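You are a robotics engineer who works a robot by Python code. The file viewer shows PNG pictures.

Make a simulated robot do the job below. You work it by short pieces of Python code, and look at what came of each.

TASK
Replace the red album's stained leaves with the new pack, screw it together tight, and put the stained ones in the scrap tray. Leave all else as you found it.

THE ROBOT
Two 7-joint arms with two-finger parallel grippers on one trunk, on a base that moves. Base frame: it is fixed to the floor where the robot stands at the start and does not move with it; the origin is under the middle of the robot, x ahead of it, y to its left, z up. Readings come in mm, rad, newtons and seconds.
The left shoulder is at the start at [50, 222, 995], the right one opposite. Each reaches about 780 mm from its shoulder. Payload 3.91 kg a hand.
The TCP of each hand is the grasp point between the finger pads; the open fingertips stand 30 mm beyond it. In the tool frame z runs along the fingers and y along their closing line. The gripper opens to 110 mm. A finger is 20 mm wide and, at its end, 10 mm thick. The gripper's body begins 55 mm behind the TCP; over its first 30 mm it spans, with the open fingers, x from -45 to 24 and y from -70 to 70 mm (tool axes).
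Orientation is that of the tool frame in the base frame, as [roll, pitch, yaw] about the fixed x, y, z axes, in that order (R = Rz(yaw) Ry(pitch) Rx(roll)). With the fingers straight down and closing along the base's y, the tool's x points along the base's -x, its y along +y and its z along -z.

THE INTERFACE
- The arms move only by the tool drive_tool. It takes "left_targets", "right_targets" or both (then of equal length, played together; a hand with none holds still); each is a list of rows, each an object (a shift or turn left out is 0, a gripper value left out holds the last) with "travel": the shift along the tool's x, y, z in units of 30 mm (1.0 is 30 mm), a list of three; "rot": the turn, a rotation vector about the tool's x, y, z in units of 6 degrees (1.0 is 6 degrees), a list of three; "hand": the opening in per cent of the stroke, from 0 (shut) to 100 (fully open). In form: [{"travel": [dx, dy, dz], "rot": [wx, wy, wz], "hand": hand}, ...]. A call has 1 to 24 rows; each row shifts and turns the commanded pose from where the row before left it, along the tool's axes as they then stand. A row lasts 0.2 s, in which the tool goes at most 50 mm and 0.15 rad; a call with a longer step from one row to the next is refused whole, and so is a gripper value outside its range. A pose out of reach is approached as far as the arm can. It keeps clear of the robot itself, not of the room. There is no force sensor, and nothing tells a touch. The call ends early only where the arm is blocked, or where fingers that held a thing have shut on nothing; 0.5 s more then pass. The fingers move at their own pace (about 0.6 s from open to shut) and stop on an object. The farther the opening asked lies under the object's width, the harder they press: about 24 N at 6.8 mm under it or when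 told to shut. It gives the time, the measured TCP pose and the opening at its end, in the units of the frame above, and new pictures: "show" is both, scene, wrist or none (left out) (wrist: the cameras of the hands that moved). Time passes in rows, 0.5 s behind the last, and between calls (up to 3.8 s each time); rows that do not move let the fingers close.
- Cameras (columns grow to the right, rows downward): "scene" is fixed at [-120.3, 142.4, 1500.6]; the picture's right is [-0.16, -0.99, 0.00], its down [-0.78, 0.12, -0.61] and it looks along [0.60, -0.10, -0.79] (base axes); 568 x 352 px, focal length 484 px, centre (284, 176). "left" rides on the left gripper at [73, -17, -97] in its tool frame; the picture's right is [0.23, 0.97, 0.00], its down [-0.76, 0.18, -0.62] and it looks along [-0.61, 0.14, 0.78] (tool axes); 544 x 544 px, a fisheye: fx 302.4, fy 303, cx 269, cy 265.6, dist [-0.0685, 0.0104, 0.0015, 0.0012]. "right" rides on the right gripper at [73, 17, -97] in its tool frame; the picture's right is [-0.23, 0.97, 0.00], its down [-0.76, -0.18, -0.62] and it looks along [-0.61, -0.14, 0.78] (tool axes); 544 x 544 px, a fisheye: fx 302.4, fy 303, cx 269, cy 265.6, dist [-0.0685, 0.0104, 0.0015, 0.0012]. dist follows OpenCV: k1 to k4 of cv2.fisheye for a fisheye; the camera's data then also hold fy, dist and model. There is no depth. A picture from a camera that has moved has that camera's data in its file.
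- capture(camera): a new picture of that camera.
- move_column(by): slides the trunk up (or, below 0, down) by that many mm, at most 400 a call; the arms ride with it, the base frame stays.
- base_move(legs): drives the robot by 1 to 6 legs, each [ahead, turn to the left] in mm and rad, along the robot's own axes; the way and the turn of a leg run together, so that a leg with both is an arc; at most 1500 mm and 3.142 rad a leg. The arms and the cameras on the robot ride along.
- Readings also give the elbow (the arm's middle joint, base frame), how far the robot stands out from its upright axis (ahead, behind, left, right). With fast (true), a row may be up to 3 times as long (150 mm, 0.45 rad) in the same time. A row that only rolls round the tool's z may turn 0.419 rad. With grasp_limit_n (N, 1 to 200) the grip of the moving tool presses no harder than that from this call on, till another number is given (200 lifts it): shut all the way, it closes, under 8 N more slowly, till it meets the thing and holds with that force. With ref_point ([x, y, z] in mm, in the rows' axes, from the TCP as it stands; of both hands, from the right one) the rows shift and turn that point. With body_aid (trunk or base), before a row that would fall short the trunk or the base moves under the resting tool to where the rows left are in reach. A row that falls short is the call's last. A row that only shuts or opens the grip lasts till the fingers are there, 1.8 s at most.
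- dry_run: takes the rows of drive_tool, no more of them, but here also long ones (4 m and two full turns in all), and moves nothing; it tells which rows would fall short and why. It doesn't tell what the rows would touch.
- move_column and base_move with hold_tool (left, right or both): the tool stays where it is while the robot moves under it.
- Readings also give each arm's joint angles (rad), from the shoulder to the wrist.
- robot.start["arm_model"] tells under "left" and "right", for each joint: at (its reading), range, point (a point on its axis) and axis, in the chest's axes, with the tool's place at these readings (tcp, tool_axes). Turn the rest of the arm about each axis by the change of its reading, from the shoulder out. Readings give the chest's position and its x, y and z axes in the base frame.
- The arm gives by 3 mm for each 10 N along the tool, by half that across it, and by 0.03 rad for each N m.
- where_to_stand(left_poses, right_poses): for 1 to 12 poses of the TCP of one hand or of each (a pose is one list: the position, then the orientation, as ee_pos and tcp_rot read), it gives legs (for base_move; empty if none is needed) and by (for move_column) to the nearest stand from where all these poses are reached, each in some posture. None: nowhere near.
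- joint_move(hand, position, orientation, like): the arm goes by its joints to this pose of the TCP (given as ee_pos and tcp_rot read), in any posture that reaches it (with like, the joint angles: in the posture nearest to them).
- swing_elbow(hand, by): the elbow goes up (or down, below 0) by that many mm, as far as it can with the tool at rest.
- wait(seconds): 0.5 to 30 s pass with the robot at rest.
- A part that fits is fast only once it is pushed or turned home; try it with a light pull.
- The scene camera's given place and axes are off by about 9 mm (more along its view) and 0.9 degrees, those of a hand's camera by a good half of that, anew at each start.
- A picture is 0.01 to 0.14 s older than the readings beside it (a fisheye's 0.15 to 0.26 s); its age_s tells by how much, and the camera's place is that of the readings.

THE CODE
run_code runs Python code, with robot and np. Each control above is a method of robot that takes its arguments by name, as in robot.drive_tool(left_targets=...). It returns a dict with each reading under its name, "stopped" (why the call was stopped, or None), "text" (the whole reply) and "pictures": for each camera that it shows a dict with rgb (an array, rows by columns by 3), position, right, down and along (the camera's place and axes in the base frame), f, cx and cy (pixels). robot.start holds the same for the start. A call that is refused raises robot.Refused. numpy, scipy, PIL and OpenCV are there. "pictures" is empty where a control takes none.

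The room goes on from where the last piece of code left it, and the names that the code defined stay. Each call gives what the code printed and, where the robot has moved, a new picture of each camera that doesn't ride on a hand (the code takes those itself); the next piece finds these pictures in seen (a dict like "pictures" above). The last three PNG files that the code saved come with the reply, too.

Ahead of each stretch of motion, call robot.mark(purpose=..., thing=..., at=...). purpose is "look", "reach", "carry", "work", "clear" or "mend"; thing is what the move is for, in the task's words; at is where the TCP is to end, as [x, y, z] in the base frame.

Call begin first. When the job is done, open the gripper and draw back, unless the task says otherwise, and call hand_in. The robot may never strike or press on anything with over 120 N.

Request:
begin()

```text
The code runs in /workdir/runs/start0.
clock: 0.0
left_ee_pos: [281.2, 392.5, 943.1]
left_tcp_rot: [3.142, 0.003, -3.141]
left_grip_width: 110.0
left_joint angles: [0.487, 1.988, -0.208, 2.131, 2.047, -1.625, 0.433]
left_elbow: [11.1, 493.9, 1107.4]
right_ee_pos: [388.7, -309.5, 952.3]
right_tcp_rot: [-3.14, 0.0, -3.141]
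right_grip_width: 110.1
right_joint angles: [-0.412, 2.208, 0.585, 1.874, 2.147, -1.477, 0.59]
right_elbow: [140.6, -453.8, 1157.1]
trunk travel left (down, up): [-237.0, 245.0]
robot x, y, heading: [-0.4, 0.0, 0.0]
stands out: [435.0, 293.0, 567.0, 529.0]
chest position: [-0.8, 0.3, 994.8]
chest axes: [[1.0, 0.0, 0.0], [0.0, 1.0, 0.0], [0.0, 0.0, 1.0]]
at 0 s; pictures: scene
```

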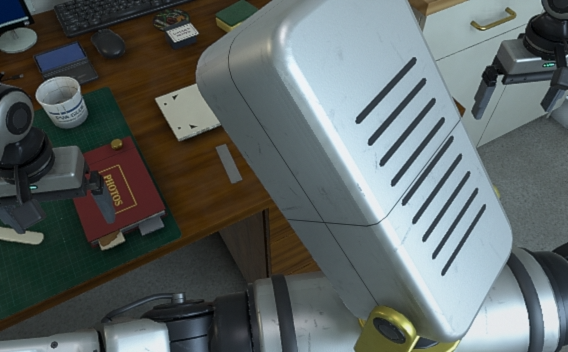

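```python
from PIL import Image
import json
print({k:v for k,v in robot.start.items() if k not in('pictures','text')})
for c in ['scene','left','right']:
    r=robot.capture(camera=c)
    p=r['pictures'][c]
    print(c,{k:v for k,v in p.items() if k!='rgb'})
    im=Image.fromarray(p['rgb']); im=im.resize((im.width*2,im.height*2),Image.LANCZOS); im.save(c+'.png')
```

```text
{'stopped': None, 'clock': 0.0, 'left_ee_pos': [281.2, 392.5, 943.1], 'left_tcp_rot': [3.142, 0.003, -3.141], 'left_grip_width': 110.0, 'left_joint angles': [0.487, 1.988, -0.208, 2.131, 2.047, -1.625, 0.433], 'left_elbow': [11.1, 493.9, 1107.4], 'right_ee_pos': [388.7, -309.5, 952.3], 'right_tcp_rot': [-3.14, 0.0, -3.141], 'right_grip_width': 110.1, 'right_joint angles': [-0.412, 2.208, 0.585, 1.874, 2.147, -1.477, 0.59], 'right_elbow': [140.6, -453.8, 1157.1], 'trunk travel left (down, up)': [-237.0, 245.0], 'robot x, y, heading': [-0.4, 0.0, 0.0], 'stands out': [435.0, 293.0, 567.0, 529.0], 'chest position': [-0.8, 0.3, 994.8], 'chest axes': [[1.0, 0.0, 0.0], [0.0, 1.0, 0.0], [0.0, 0.0, 1.0]], 'arm_model': {'left': {'at': [0.4866, 1.98741, -0.207, 2.13192, 2.04657, -1.62577, 0.43214], 'range': [[-1.15192, 2.96706], [-0.40143, 2.56563], [-2.56563, 2.56563], [0.03491, 2.51327], [-2.86234, 2.86234], [-2.00713, 2.00713], [-3.00197, 3.00197]], 'point': [[50.0, 157.8, 0.0], [50.0, 222.2, 0.0], [33.1, 303.9, 31.9], [12.8, 496.1, 112.3], [103.3, 474.1, 126.6], [281.1, 392.6, 137.7], [281.2, 392.6, 82.7]], 'axis': [[0.0, -1.0, 0.0], [0.884, 0.0, 0.4676], [0.1892, -0.9145, -0.3577], [0.2367, 0.396, -0.8872], [-0.9075, 0.4162, -0.0564], [-0.4168, -0.909, -0.0007], [-0.0017, 0.0, 1.0]], 'slides': [False, False, False, False, False, False, False], 'tcp': [281.4, 392.6, -52.3], 'tool_axes': [[-1.0, -0.0022, -0.0017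], [-0.0022, 1.0, 0.0], [0.0017, 0.0, -1.0]]}, 'right': {'at': [-0.41242, 2.20802, 0.58521, 1.87431, 2.14623, -1.47672, 0.5901], 'range': [[-1.15192, 2.96706], [-0.40143, 2.56563], [-2.56563, 2.56563], [0.03491, 2.51327], [-2.86234, 2.86234], [-2.00713, 2.00713], [-3.00197, 3.00197]], 'point': [[50.0, -157.8, 0.0], [50.0, -222.2, 0.0], [71.3, -294.0, 48.7], [139.8, -454.9, 163.7], [226.2, -417.2, 165.9], [388.2, -308.8, 147.5], [388.3, -308.7, 92.5]], 'axis': [[0.0, -1.0, 0.0], [-0.9162, 0.0, 0.4008], [0.2384, -0.8038, 0.5451], [-0.2375, 0.4959, 0.8352], [0.8274, 0.5538, -0.0936], [0.5563, -0.831, 0.0001], [0.0003, 0.0001, -1.0]], 'slides': [False, False, False, False, False, False, False], 'tcp': [388.3, -308.7, -42.5], 'tool_axes': [[-1.0, 0.0003, -0.0003], [0.0003, 1.0, 0.0001], [0.0003, 0.0001, -1.0]]}}}
scene {'position': array([-120.3,  142.4, 1500.6]), 'right': array([-0.157 , -0.9876,  0.    ]), 'down': array([-0.7831,  0.1245, -0.6093]), 'along': array([ 0.6017, -0.0956, -0.793 ]), 'f': 483.6, 'cx': 284.0, 'cy': 176.0, 'age_s': 0.038}
left {'position': array([ 206.1,  375.4, 1038.6]), 'right': array([-0.2282,  0.9736, -0.0012]), 'down': array([0.7608, 0.1792, 0.6238]), 'along': array([ 0.6076,  0.1415, -0.7815]), 'f': 302.4, 'cx': 269.0, 'cy': 265.6, 'fy': 303.0, 'dist': array([-0.0685,  0.0104,  0.0015,  0.0012]), 'model': 'fisheye', 'age_s': 0.207}
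right {'position': array([ 315.3, -291.7, 1049.2]), 'right': array([ 0.2274,  0.9738, -0.0011]), 'down': array([ 0.7612, -0.177 ,  0.6239]), 'along': array([ 0.6074, -0.1427, -0.7815]), 'f': 302.4, 'cx': 269.0, 'cy': 265.6, 'fy': 303.0, 'dist': array([-0.0685,  0.0104,  0.0015,  0.0012]), 'model': 'fisheye', 'age_s': 0.225}
at 0 s; pictures: scene.png, left.png, right.png
```

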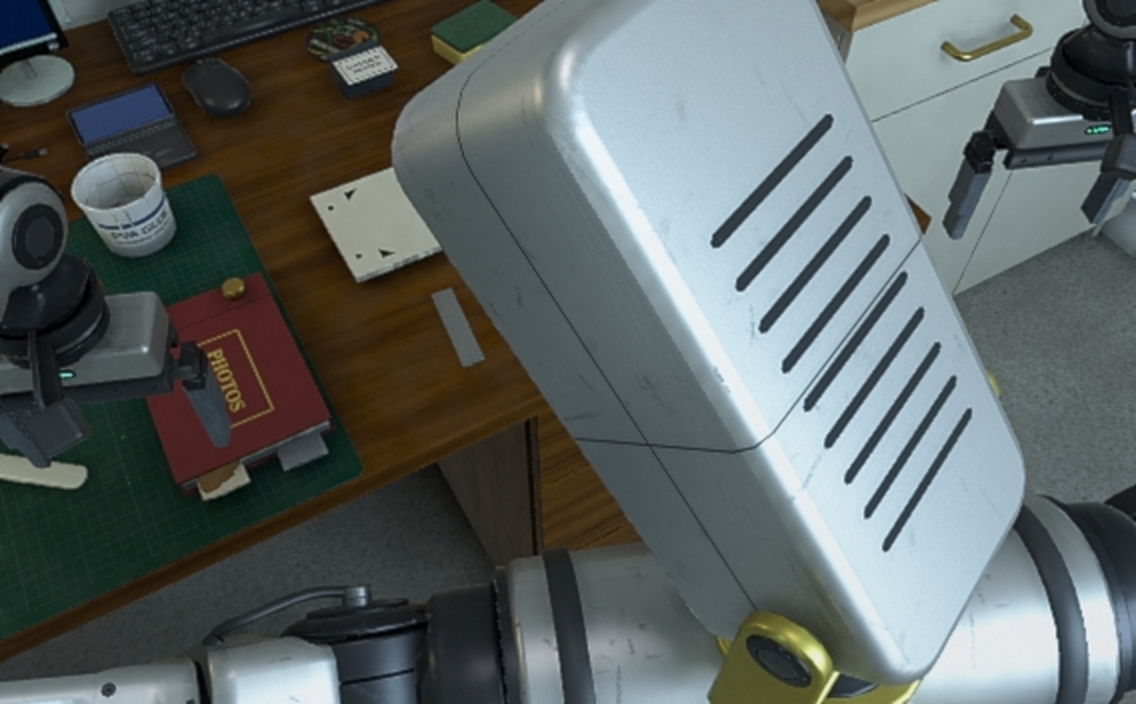

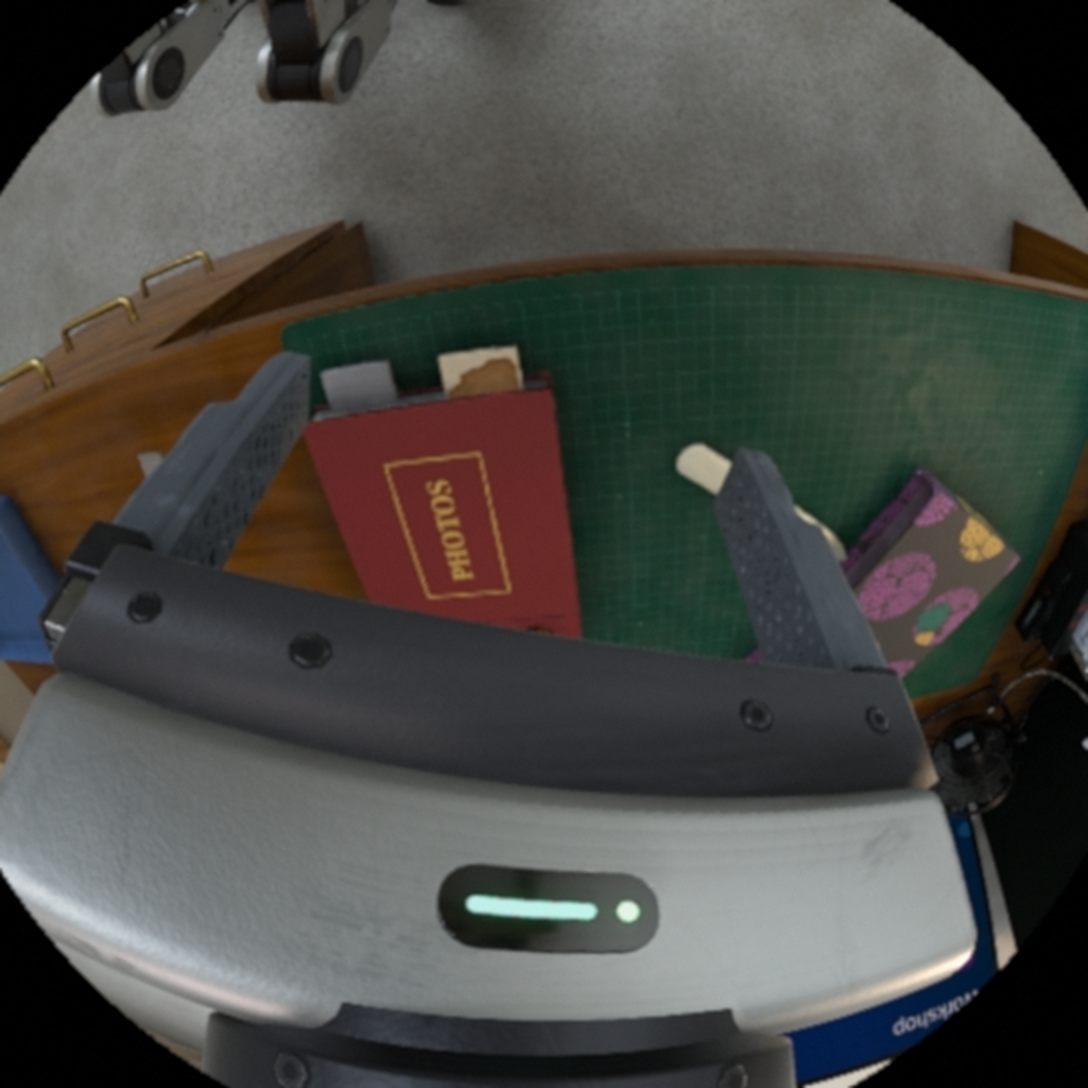

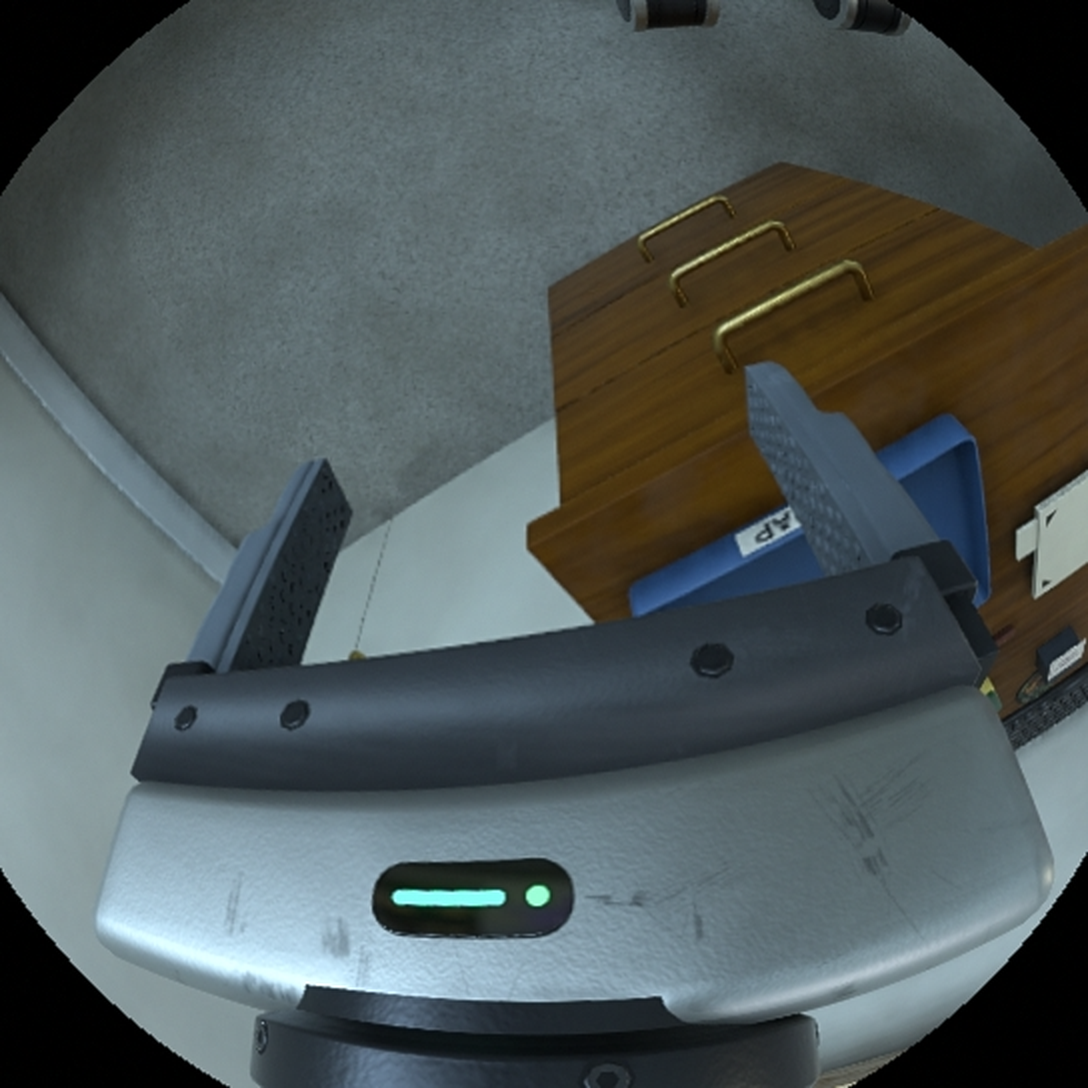

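```python
import cv2
from scipy.spatial.transform import Rotation as Rot
from PIL import ImageDraw
def cap(c):
    return robot.capture(camera=c)['pictures'][c]
def camR(p):
    M=np.array([p['right'],p['down'],p['along']]).T
    u,s,vt=np.linalg.svd(M); return u@vt
def ray(p,u,v):
    if p.get('model')=='fisheye':
        x=(u-p['cx'])/p['f']; y=(v-p['cy'])/p['fy']; td=np.hypot(x,y); k=p['dist']; t=td
        for _ in range(30):
            f=t*(1+k[0]*t**2+k[1]*t**4+k[2]*t**6+k[3]*t**8)-td
            df=1+3*k[0]*t**2+5*k[1]*t**4+7*k[2]*t**6+9*k[3]*t**8
            t-=f/df
        d=np.array([np.sin(t)*x/max(td,1e-9),np.sin(t)*y/max(td,1e-9),np.cos(t)])
    else:
        d=np.array([(u-p['cx'])/p['f'],(v-p['cy'])/p['f'],1.]); d/=np.linalg.norm(d)
    return np.array(p['position'],float),camR(p)@d
def proj(p,X):
    X=np.atleast_2d(np.array(X,float)); d=(X-np.array(p['position']))@camR(p)
    if p.get('model')=='fisheye':
        r=np.hypot(d[:,0],d[:,1]); t=np.arctan2(r,d[:,2]); k=p['dist']
        td=t*(1+k[0]*t**2+k[1]*t**4+k[2]*t**6+k[3]*t**8)
        return np.c_[p['cx']+p['f']*td*d[:,0]/np.maximum(r,1e-9),p['cy']+p['fy']*td*d[:,1]/np.maximum(r,1e-9)]
    return np.c_[p['cx']+p['f']*d[:,0]/d[:,2],p['cy']+p['f']*d[:,1]/d[:,2]]
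def onz(p,u,v,z):
    o,d=ray(p,u,v); return o+d*(z-o[2])/d[2]
def tri(*obs):
    A=np.zeros((3,3));b=np.zeros(3);rs=[]
    for p,u,v in obs:
        o,d=ray(p,u,v);M=np.eye(3)-np.outer(d,d);A+=M;b+=M@o;rs.append((o,M))
    X=np.linalg.solve(A,b); return X,[round(float(np.linalg.norm(M@(X-o))),2) for o,M in rs]
def zoom(p,box,s,name,grid=10,gain=1.0):
    rgb=p['rgb'] if isinstance(p,dict) else p
    a=np.clip(rgb.astype(float)*gain,0,255).astype(np.uint8)
    im=Image.fromarray(a).crop(box); im=im.resize((im.width*s,im.height*s),Image.BICUBIC)
    d=ImageDraw.Draw(im)
    for u in range((box[0]//grid+1)*grid,box[2],grid):
        x=(u-box[0]+.5)*s; d.line([x,0,x,8],fill='yellow'); d.text((x-8,9),str(u),fill='yellow')
    for v in range((box[1]//grid+1)*grid,box[3],grid):
        y=(v-box[1]+.5)*s; d.line([0,y,8,y],fill='yellow'); d.text((10,y-5),str(v),fill='yellow')
    im.save(name)
def capavg(c,n=4):
    ps=[cap(c) for _ in range(n)]; p=dict(ps[-1]); p['rgb']=np.mean([q['rgb'] for q in ps],0).round().astype(np.uint8); return p
np.set_printoptions(precision=2,suppress=True)
S0=capavg('scene');L0=capavg('left');R0=capavg('right')
zoom(S0,(50,110,200,270),7,'a.png',gain=1.4)
zoom(S0,(130,60,260,200),7,'b.png',gain=1.2)
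zoom(L0,(130,150,310,330),6,'c.png',gain=1.5)
```

```text
at 0 s; pictures: a.png, b.png, c.png
```

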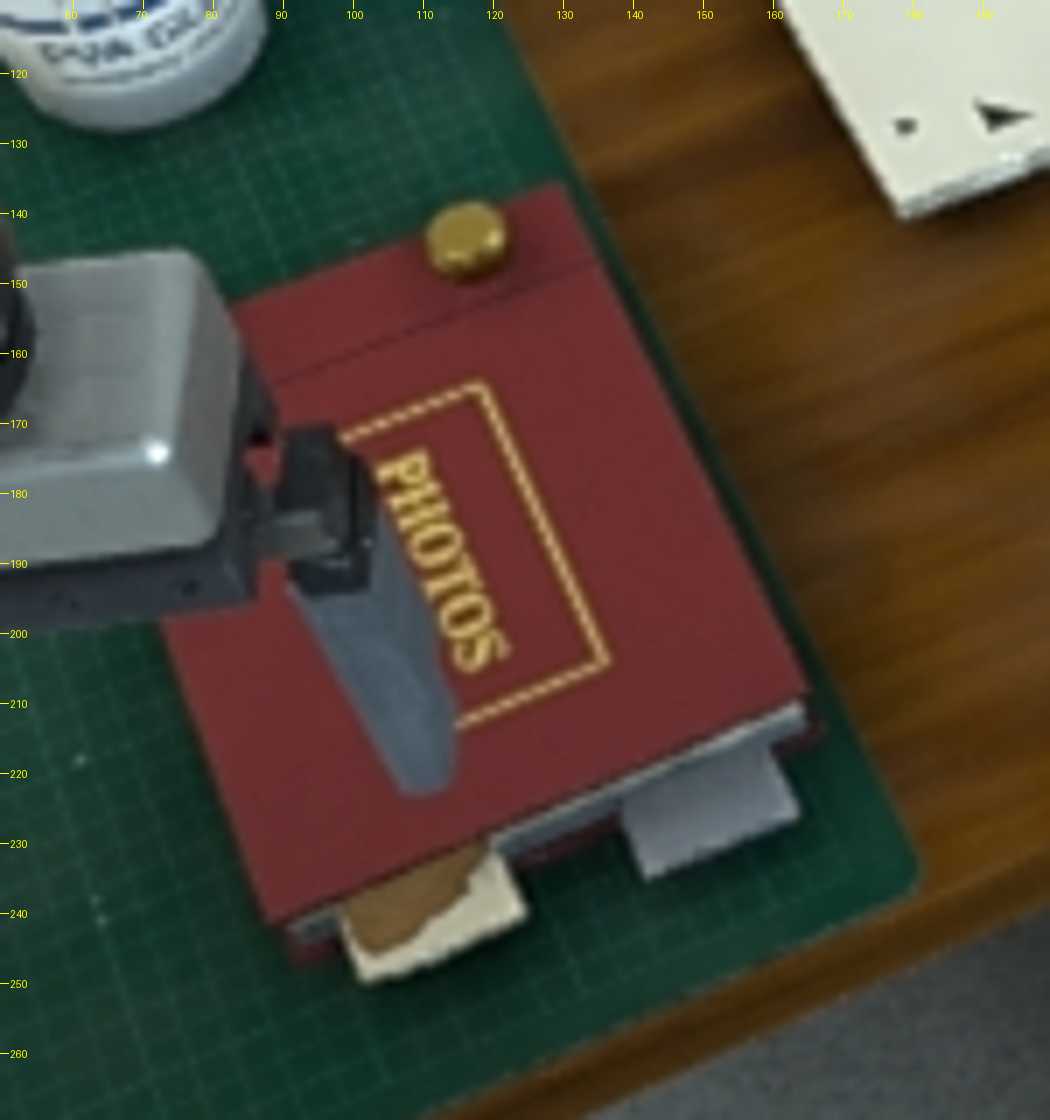

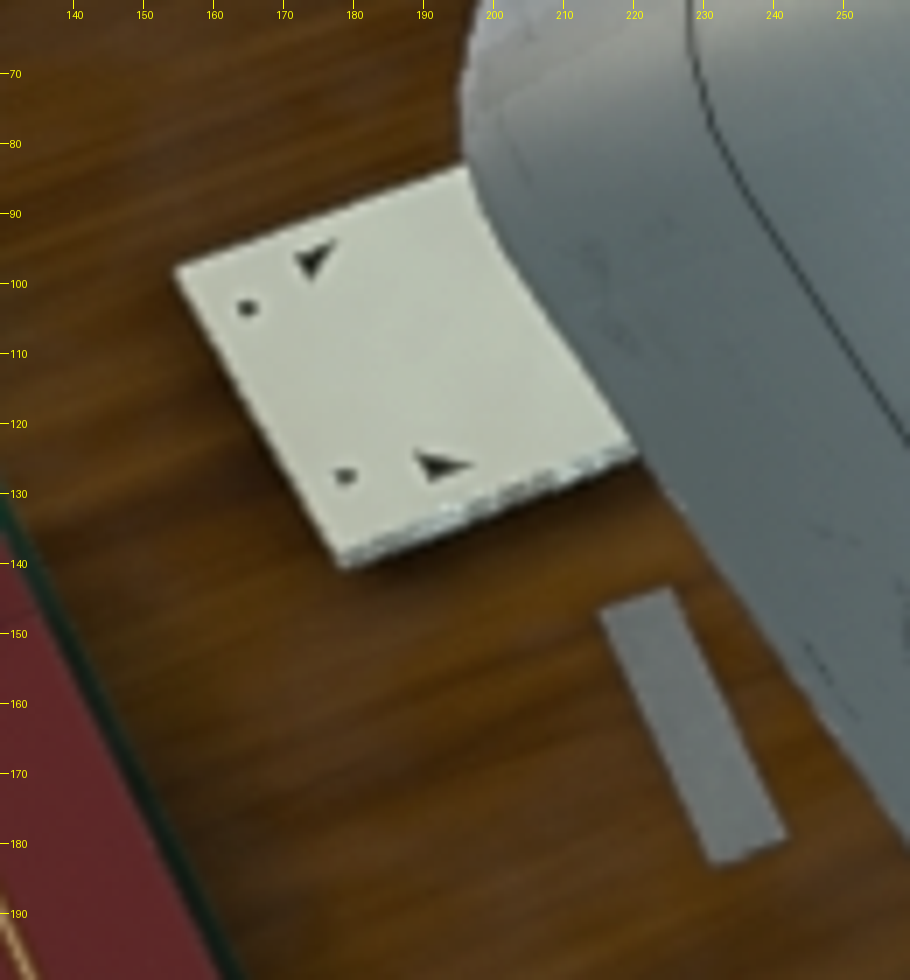

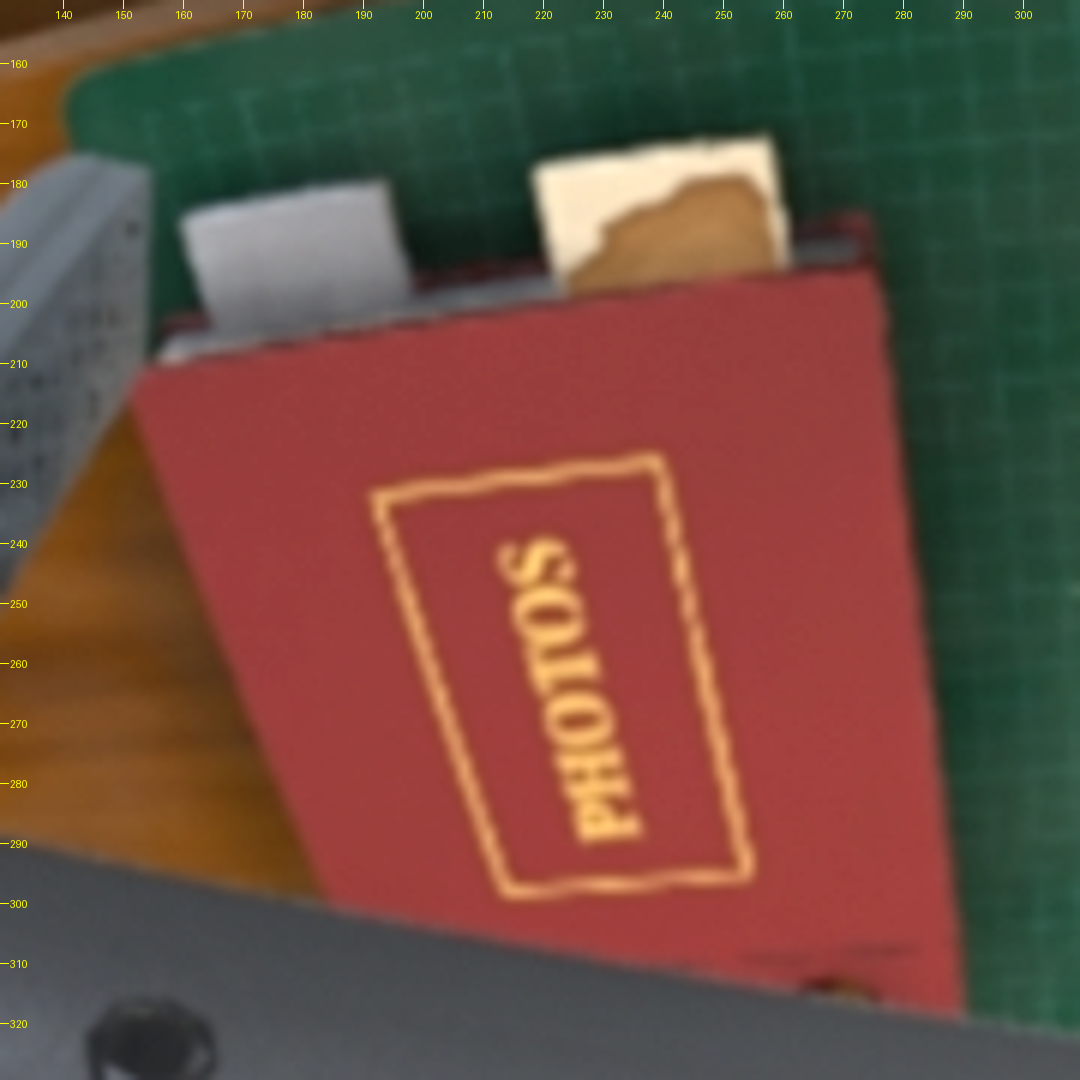

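```python
pairs={'cov NL':((87.5,241.5),(275,194.5)),'cov NR':((164.5,208),(150,211)),'gold NR':((136,204),(192,232)),'gold FR':((118.3,164.5),(214,298.5)),
'stab L':((101.5,249.5),(258,172)),'stab R':((124.7,239.5),(218,176.5)),'gtab L':((141.7,235),(194,179.5)),'gtab R':((163.5,226),(159.5,185.5)),'mat':((180,236),(141.5,163)),'back NL':((92,247.5),(274.5,185))}
for k,(a,b) in pairs.items(): print(k,tri((S0,*a),(L0,*b)))
zoom(R0,(300,180,544,380),5,'a.png',gain=1.3)
zoom(L0,(0,130,180,380),4,'b.png',gain=1.3)
```

```text
cov NL (array([316.24, 400.98, 807.66]), [6.71, 6.71])
cov NR (array([383.66, 280.16, 769.74]), [10.21, 10.21])
gold NR (array([401.71, 330.85, 768.69]), [9.84, 9.84])
gold FR (array([523.3 , 370.47, 743.48]), [9.66, 9.66])
stab L (array([305.01, 382.51, 794.3 ]), [7.66, 7.66])
stab R (array([324.14, 348.29, 781.01]), [8.99, 8.99])
gtab L (array([339.74, 323.45, 762.95]), [8.87, 8.87])
gtab R (array([355.54, 285.65, 757.57]), [8.83, 8.83])
mat (array([335.51, 259.  , 748.96]), [9.01, 9.01])
back NL (array([315.69, 400.21, 788.42]), [7.01, 7.01])
at 0 s; pictures: a.png, b.png
```

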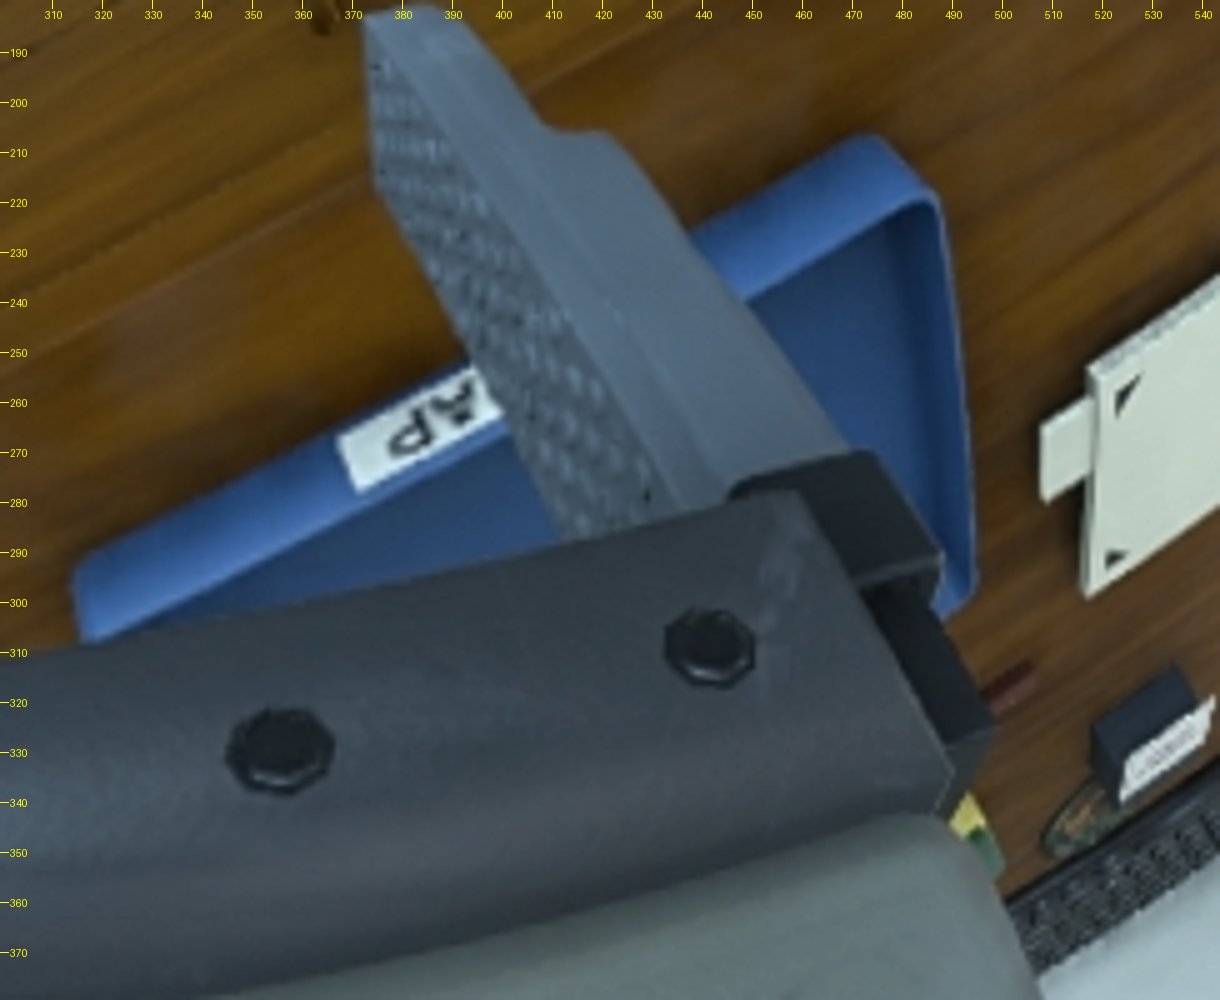

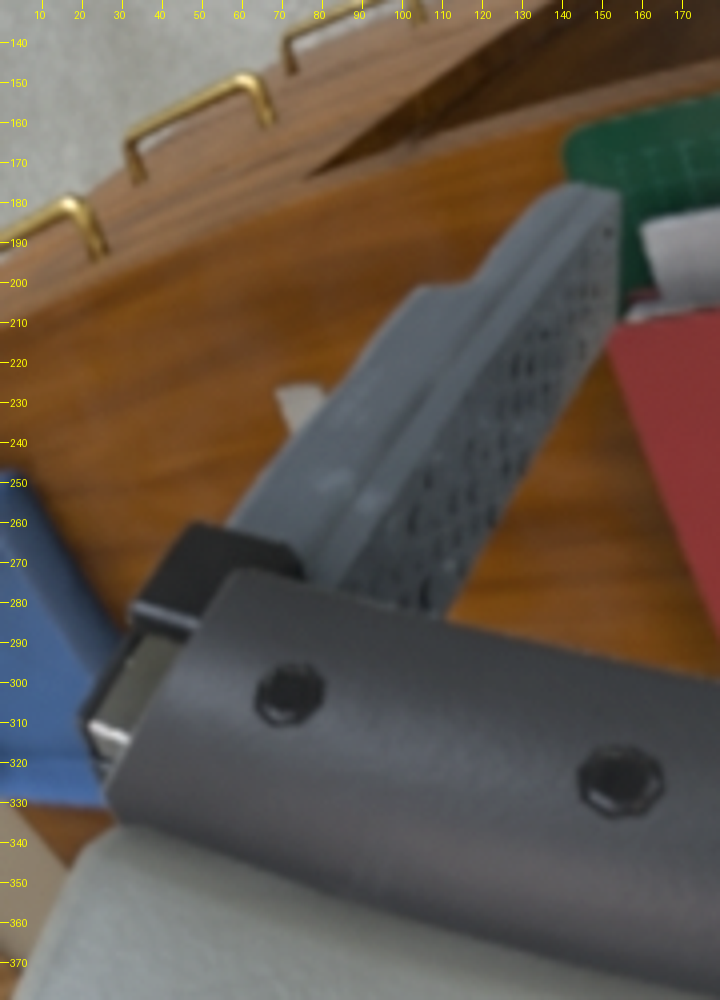

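```python
print(tri((L0,24.5,194),(R0,434,148.5)))
print(tri((L0,66.5,160),(R0,395.5,124)))
print(tri((L0,104.5,135),(R0,365,107.5)))
print(tri((L0,34.5,174.5),(R0,341,151.5)))
print(tri((L0,72.5,147),(R0,324,130)))
print(tri((L0,172,110),(R0,390,81)))
print(tri((L0,3,247),(R0,473,206)))
for z in (740,760,780):
    print(z)
    a=onz(L0,275,194.5,z);b=onz(L0,150,211,z);print(' L cover',a,b,np.linalg.norm(a-b))
    a=onz(S0,87.5,241.5,z);b=onz(S0,164.5,208,z);c=onz(S0,129.5,135.5,z);print(' S cover',a,b,c,np.linalg.norm(a-b),np.linalg.norm(c-b))
    a=onz(S0,154,98,z-15);b=onz(S0,177.5,138,z-15);print(' pack',a,b,np.linalg.norm(a-b))
    a=onz(R0,519,255,z-15);b=onz(R0,517,299,z-15);print(' packR',a,b,np.linalg.norm(a-b))
    a=onz(S0,164.7,103.3,z-15);b=onz(S0,178.8,127.5,z-15);print(' holes',a,b,np.linalg.norm(a-b))
def ortho(p,z,x0,x1,y0,y1,s=1.0,gain=1.3):
    xs=np.arange(x1,x0,-1/s);ys=np.arange(y1,y0,-1/s)
    Y,X=np.meshgrid(ys,xs);P=np.c_[X.ravel(),Y.ravel(),np.full(X.size,z)]
    uv=proj(p,P).astype(np.float32)
    im=cv2.remap(p['rgb'],uv[:,0].reshape(X.shape),uv[:,1].reshape(X.shape),cv2.INTER_CUBIC)
    im=Image.fromarray(np.clip(im*gain,0,255).astype(np.uint8));d=ImageDraw.Draw(im)
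    g=100 if s<2 else (20 if s<6 else 10)
    for x in range(int(np.ceil(x0/g))*g,int(x1),g): d.line([0,(x1-x)*s,10,(x1-x)*s],fill='yellow');d.text((12,(x1-x)*s-5),str(x),fill='yellow')
    for y in range(int(np.ceil(y0/g))*g,int(y1),g): d.line([(y1-y)*s,0,(y1-y)*s,10],fill='yellow');d.text(((y1-y)*s-8,12),str(y),fill='yellow')
    return im
ortho(S0,740,150,950,-400,800).save('a.png');ortho(L0,740,150,950,-400,800).save('b.png');ortho(R0,740,150,950,-400,800).save('c.png')
```

```text
(array([464.87, -61.48, 629.41]), [4.83, 4.83])
(array([462.64, -61.43, 458.5 ]), [6.67, 6.67])
(array([461.6 , -64.08, 246.73]), [6.37, 6.37])
(array([ 510.38, -188.9 ,  456.33]), [7.0, 7.0])
(array([ 508.25, -189.95,  249.75]), [9.31, 9.31])
(array([406.92,  93.8 ,  65.13]), [5.49, 5.49])
(array([514.74, -49.86, 736.51]), [3.94, 3.94])
740
 L cover [340.87 413.31 740.  ] [390.12 273.36 740.  ] 148.361879518299
 S cover [365.73 422.6  740.  ] [417.05 285.39 740.  ] [615.21 357.13 740.  ] 146.49728993572393 210.74921294042286
 pack [739.64 309.62 725.  ] [606.11 259.07 725.  ] 142.78054841879288
 packR [648.59 110.67 725.  ] [784.56 164.69 725.  ] 146.29920041883796
 holes [718.12 285.37 725.  ] [636.81 255.5  725.  ] 86.6238720219893
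760
 L cover [331.84 410.77 760.  ] [377.79 280.19 760.  ] 138.424714111849
 S cover [352.95 415.24 760.  ] [402.92 281.63 760.  ] [595.87 351.49 760.  ] 142.6451392668907 205.20755601324896
 pack [717.47 305.31 745.  ] [587.38 256.06 745.  ] 139.09873953744204
 packR [628.03  85.85 745.  ] [755.61 136.54 745.  ] 137.273956716257
 holes [696.5  281.68 745.  ] [617.29 252.59 745.  ] 84.39014659594537
780
 L cover [322.81 408.23 780.  ] [365.47 287.03 780.  ] 128.48754870539895
 S cover [340.17 407.87 780.  ] [388.79 277.87 780.  ] [576.53 345.84 780.  ] 138.79298859805763 199.6658990860751
 pack [695.29 300.99 765.  ] [568.65 253.05 765.  ] 135.41693065609095
 packR [607.47  61.03 765.  ] [726.66 108.38 765.  ] 128.24871301367597
 holes [674.88 278.   765.  ] [597.76 249.67 765.  ] 82.15642116990122
at 0 s; pictures: a.png, b.png, c.png
```

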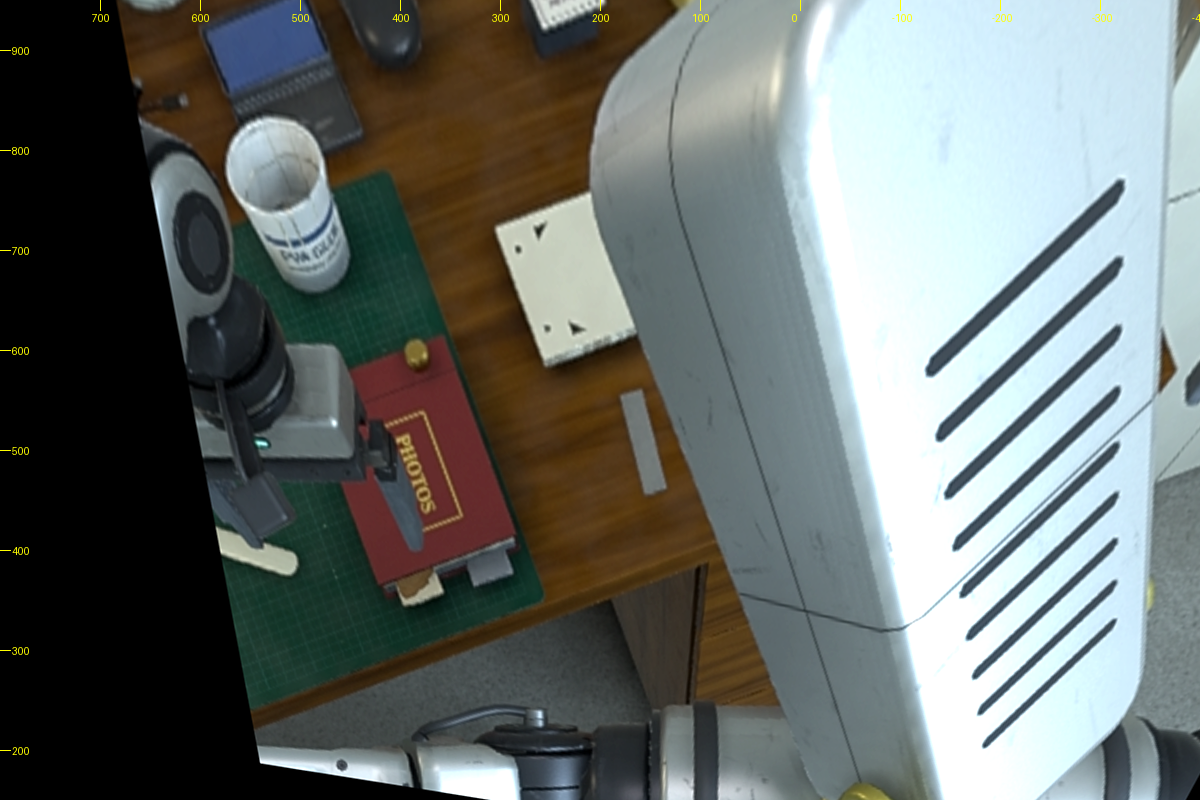

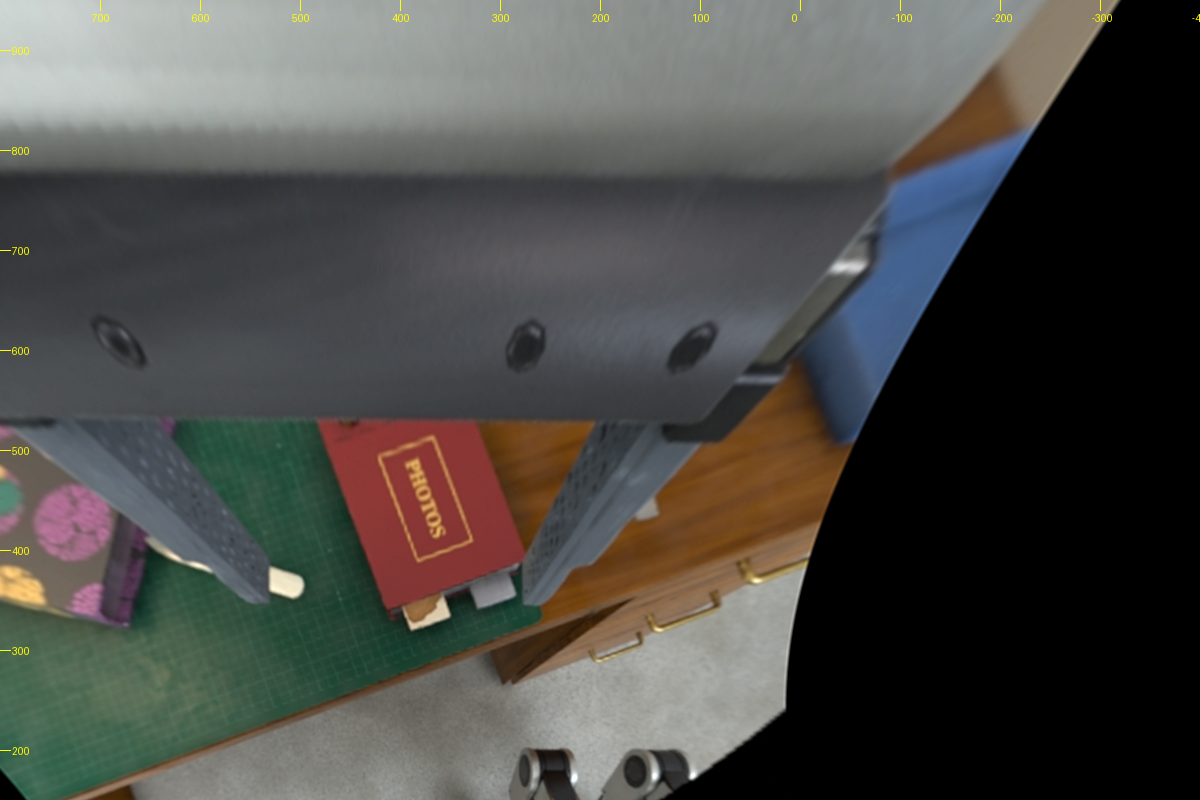

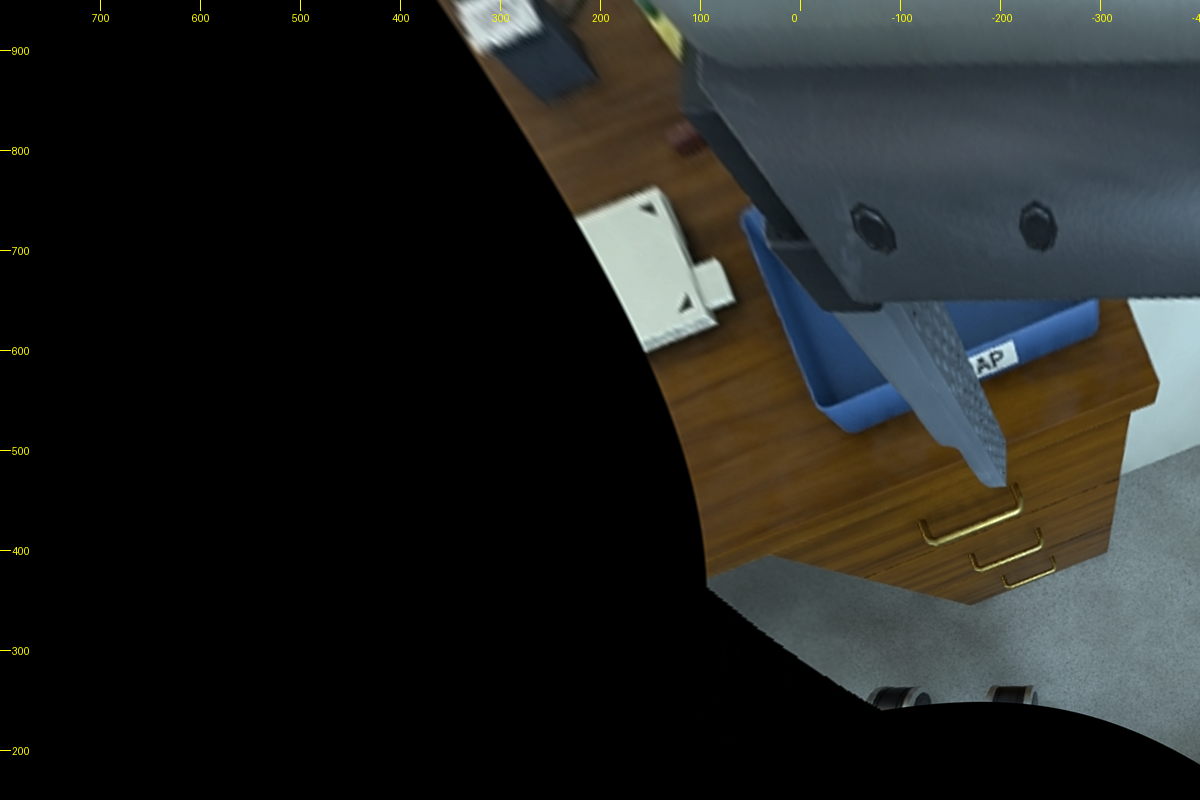

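```python
S0=capavg('scene',12);L0=capavg('left',12)
def gam(p,g=0.6):
    q=dict(p);q['rgb']=(255*(p['rgb']/255.)**g).astype(np.uint8);return q
zoom(gam(S0),(80,195,175,260),12,'a.png');zoom(gam(L0),(140,160,290,225),8,'b.png')
zoom(gam(R0),(490,220,544,310),11,'c.png')
from scipy.optimize import least_squares
AM=robot.start['arm_model']
def fk(side,q):
    m=AM[side];R=np.eye(3);t=np.zeros(3);pts=[]
    for i in range(7):
        p=np.array(m['point'][i]);a=np.array(m['axis'][i]);a=a/np.linalg.norm(a)
        pts.append(R@p+t)
        Ri=Rot.from_rotvec(a*(q[i]-m['at'][i])).as_matrix()
        t=R@(p-Ri@p)+t;R=R@Ri
    return R@np.array(m['tcp'])+t,R@np.array(m['tool_axes']).T,np.array(pts)
print(fk('left',robot.start['left_joint angles']))
r=robot.capture(camera='scene');print(r.keys());print(r['text'])
```

```text
(array([281.51, 392.81, -52.24]), array([[-1., -0.,  0.],
       [-0.,  1., -0.],
       [-0., -0., -1.]]), array([[ 50.  , 157.8 ,   0.  ],
       [ 50.  , 222.2 ,   0.  ],
       [ 33.06, 303.88,  31.94],
       [ 12.68, 496.04, 112.41],
       [103.22, 474.17, 126.69],
       [281.14, 392.93, 137.76],
       [281.26, 392.89,  82.76]]))
dict_keys(['stopped', 'text', 'taken', 'pictures'])
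taken
at 0 s; pictures: a.png, b.png, c.png
```

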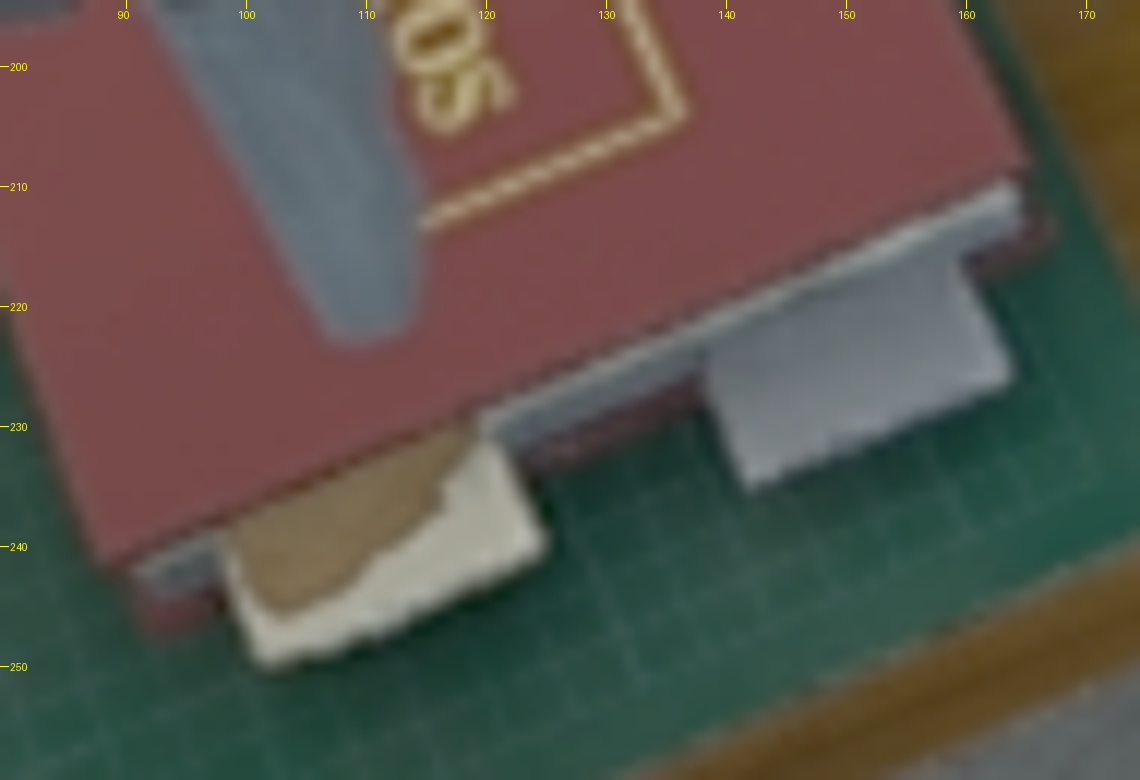

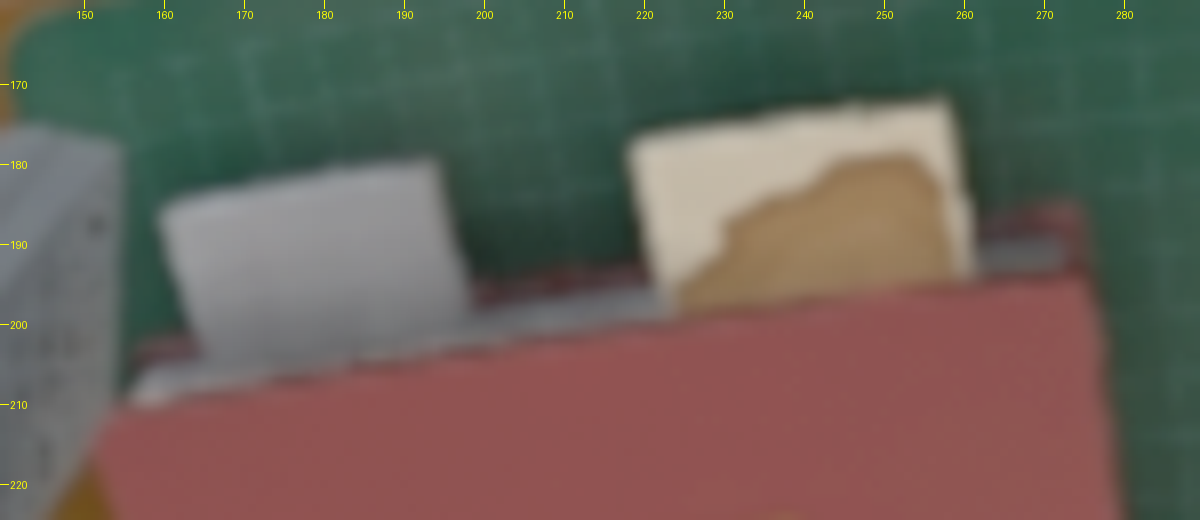

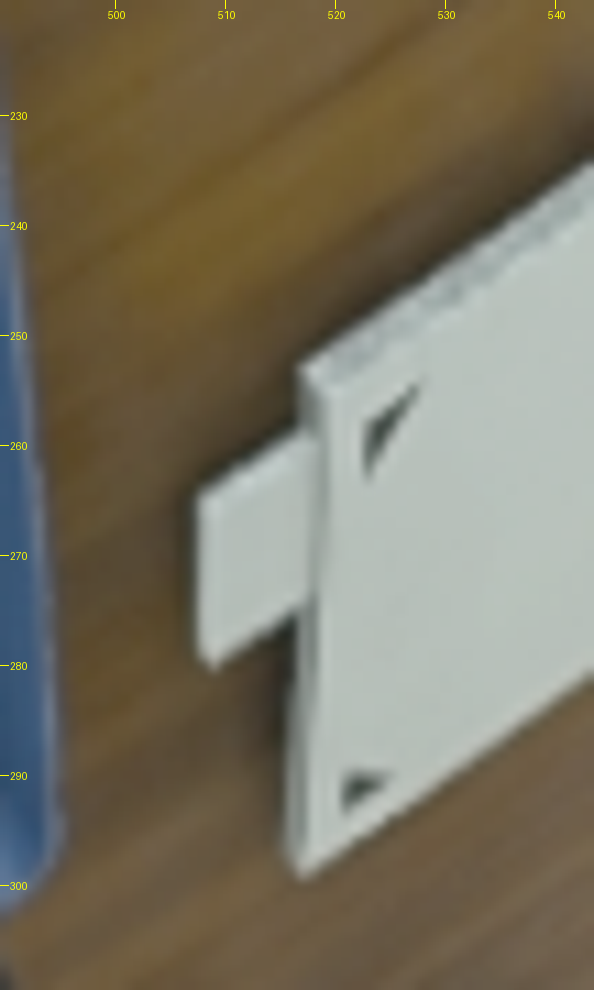

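```python
ST=dict(robot.start)
def RR(rpy): return Rot.from_euler('xyz',rpy).as_matrix()
def Rz(d): return Rot.from_euler('z',d,degrees=True).as_matrix()
def Ry(d): return Rot.from_euler('y',d,degrees=True).as_matrix()
def Rx(d): return Rot.from_euler('x',d,degrees=True).as_matrix()
RD=np.diag([-1.,1,-1])
def ori(yaw,tilt=0,roll=0): # fingers down, leaning 'tilt' deg towards heading 'yaw'; camera on the side away from heading
    return Rz(yaw)@Ry(-tilt)@RD@Rz(roll)
def meas(side): return np.array(ST[side+'_ee_pos'],float),RR(ST[side+'_tcp_rot'])
CMD={s:meas(s) for s in('left','right')}
def upd(r,quiet=False):
    ST.update({k:v for k,v in r.items() if k!='pictures'})
    if r.get('stopped'): print('STOPPED',r['stopped']);print(r['text'])
def show(side):
    p,R=meas(side);pc,Rc=CMD[side]
    print(side,p,'rpy',np.degrees(ST[side+'_tcp_rot']),'w',ST[side+'_grip_width'],'err',p-pc,np.degrees(Rot.from_matrix(R@Rc.T).as_rotvec()),'q',ST[side+'_joint angles'],'t',ST['clock'])
def seg(p0,R0,p1,R1,step=35,rstep=0.13,roll=0.40,n=None):
    rv=Rot.from_matrix(R0.T@R1).as_rotvec();d=np.linalg.norm(p1-p0)
    if n is None: n=max(1,int(np.ceil(max(d/step,np.linalg.norm(rv)/rstep)-1e-6)))
    return [(p0+(p1-p0)*(i+1)/n,R0@Rot.from_rotvec(rv*(i+1)/n).as_matrix()) for i in range(n)]
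def torows(p,R,poses,hands=None):
    rows=[]
    for i,(p1,R1) in enumerate(poses):
        row={'travel':[float(x) for x in R.T@(p1-p)/30],'rot':[float(x) for x in np.degrees(Rot.from_matrix(R.T@R1).as_rotvec())/6]}
        if hands is not None and hands[i] is not None: row['hand']=float(np.clip(hands[i]/1.1,0,100))
        rows.append(row);p,R=p1,R1
    return rows
def plan(side,wps):
    p,R=CMD[side];poses=[];hands=[]
    for w in wps:
        p1=p if w.get('p') is None else np.array(w['p'],float);R1=R if w.get('R') is None else w['R']
        if 'd' in w:p1=p+np.array(w['d'],float)
        s=seg(p,R,p1,R1,w.get('step',35),w.get('rstep',0.13),n=w.get('n'))
        poses+=s;hands+=[w.get('w')]+[None]*(len(s)-1);p,R=p1,R1
    return poses,hands
def go(left=None,right=None,dry=False,**kw):
    P={s:plan(s,w) for s,w in(('left',left),('right',right)) if w}
    n=max(len(v[0]) for v in P.values())
    for s,(po,h) in P.items():
        while len(po)<n: po.append(po[-1]);h.append(None)
    for i in range(0,n,24):
        a={s+'_targets':torows(*CMD[s],po[i:i+24],h[i:i+24]) for s,(po,h) in P.items()}
        if dry:
            print(n,'rows',robot.dry_run(**a)['text']);return
        r=robot.drive_tool(**a,**kw);upd(r)
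        for s,(po,h) in P.items(): CMD[s]=po[i:i+24][-1]
        if r.get('stopped'):
            for s in P: show(s);CMD[s]=meas(s)
            raise RuntimeError('stopped')
    for s in P: show(s)
    return r
PICS={}
def snap(side,name,n=6):
    p=capavg(side,n)
    if side!='scene': p['tcp']=meas(side);p['cmd']=CMD[side];p['w']=ST[side+'_grip_width'];p['q']=list(ST[side+'_joint angles'])
    p['side']=side;PICS[name]=p;return p
L0=snap('left','L0');R0=snap('right','R0')
wp=[dict(p=[322,345,815],R=ori(20,30),step=25)]
go(left=wp,dry=True)
robot.mark(purpose='look',thing="red album's fore-edge",at=[322,345,815])
r=go(left=wp);print(r['text'])
L1=snap('left','L1');zoom(gam(L1,.75),(0,0,544,544),2,'a.png',grid=50)
```

```text
6 rows left hand would fall short: row 6 (row 6: joint 4 at its end (1 is at the shoulder); short by 24.0 mm and 0.105 rad; the last pose is in reach with the trunk moved by -100.0 mm; with body_aid the robot looks for a place from which the rows are in reach)
left [313.7 354.1 837.4] rpy [ 179.05   24.12 -164.27] w 110.0 err [-8.3  9.1 22.4] [-1.    5.86 -3.83] q [0.469, 1.916, -0.531, 2.51, 1.316, -1.122, 1.176] t 1.5
clock: 1.5
left_ee_pos: [313.7, 354.1, 837.4]
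left_tcp_rot: [3.125, 0.421, -2.867]
left_grip_width: 110.0
left_joint angles: [0.469, 1.916, -0.531, 2.51, 1.316, -1.122, 1.176]
left_elbow: [26.6, 506.7, 1087.2]
left hand out of reach, approached as far as the arm can: row 5 (row 5: joint 4 at its end (1 is at the shoulder); short by 3.0 mm and 0.017 rad)
right_ee_pos: [388.7, -309.5, 952.3]
right_tcp_rot: [-3.14, 0.0, -3.141]
right_grip_width: 110.1
right_joint angles: [-0.412, 2.208, 0.585, 1.874, 2.147, -1.477, 0.59]
right_elbow: [140.6, -453.8, 1157.1]
left joints allow a turn about the tool's z of: [4.363, -1.745]
trunk travel left (down, up): [-237.0, 245.0]
robot x, y, heading: [-0.4, 0.0, 0.0]
stands out: [436.0, 293.0, 577.0, 529.0]
chest position: [-0.8, 0.3, 994.9]
chest axes: [[1.0, 0.0, 0.0], [0.0, 1.0, 0.0], [0.0, 0.0, 1.0]]
at 2 s; pictures: scene, a.png
```

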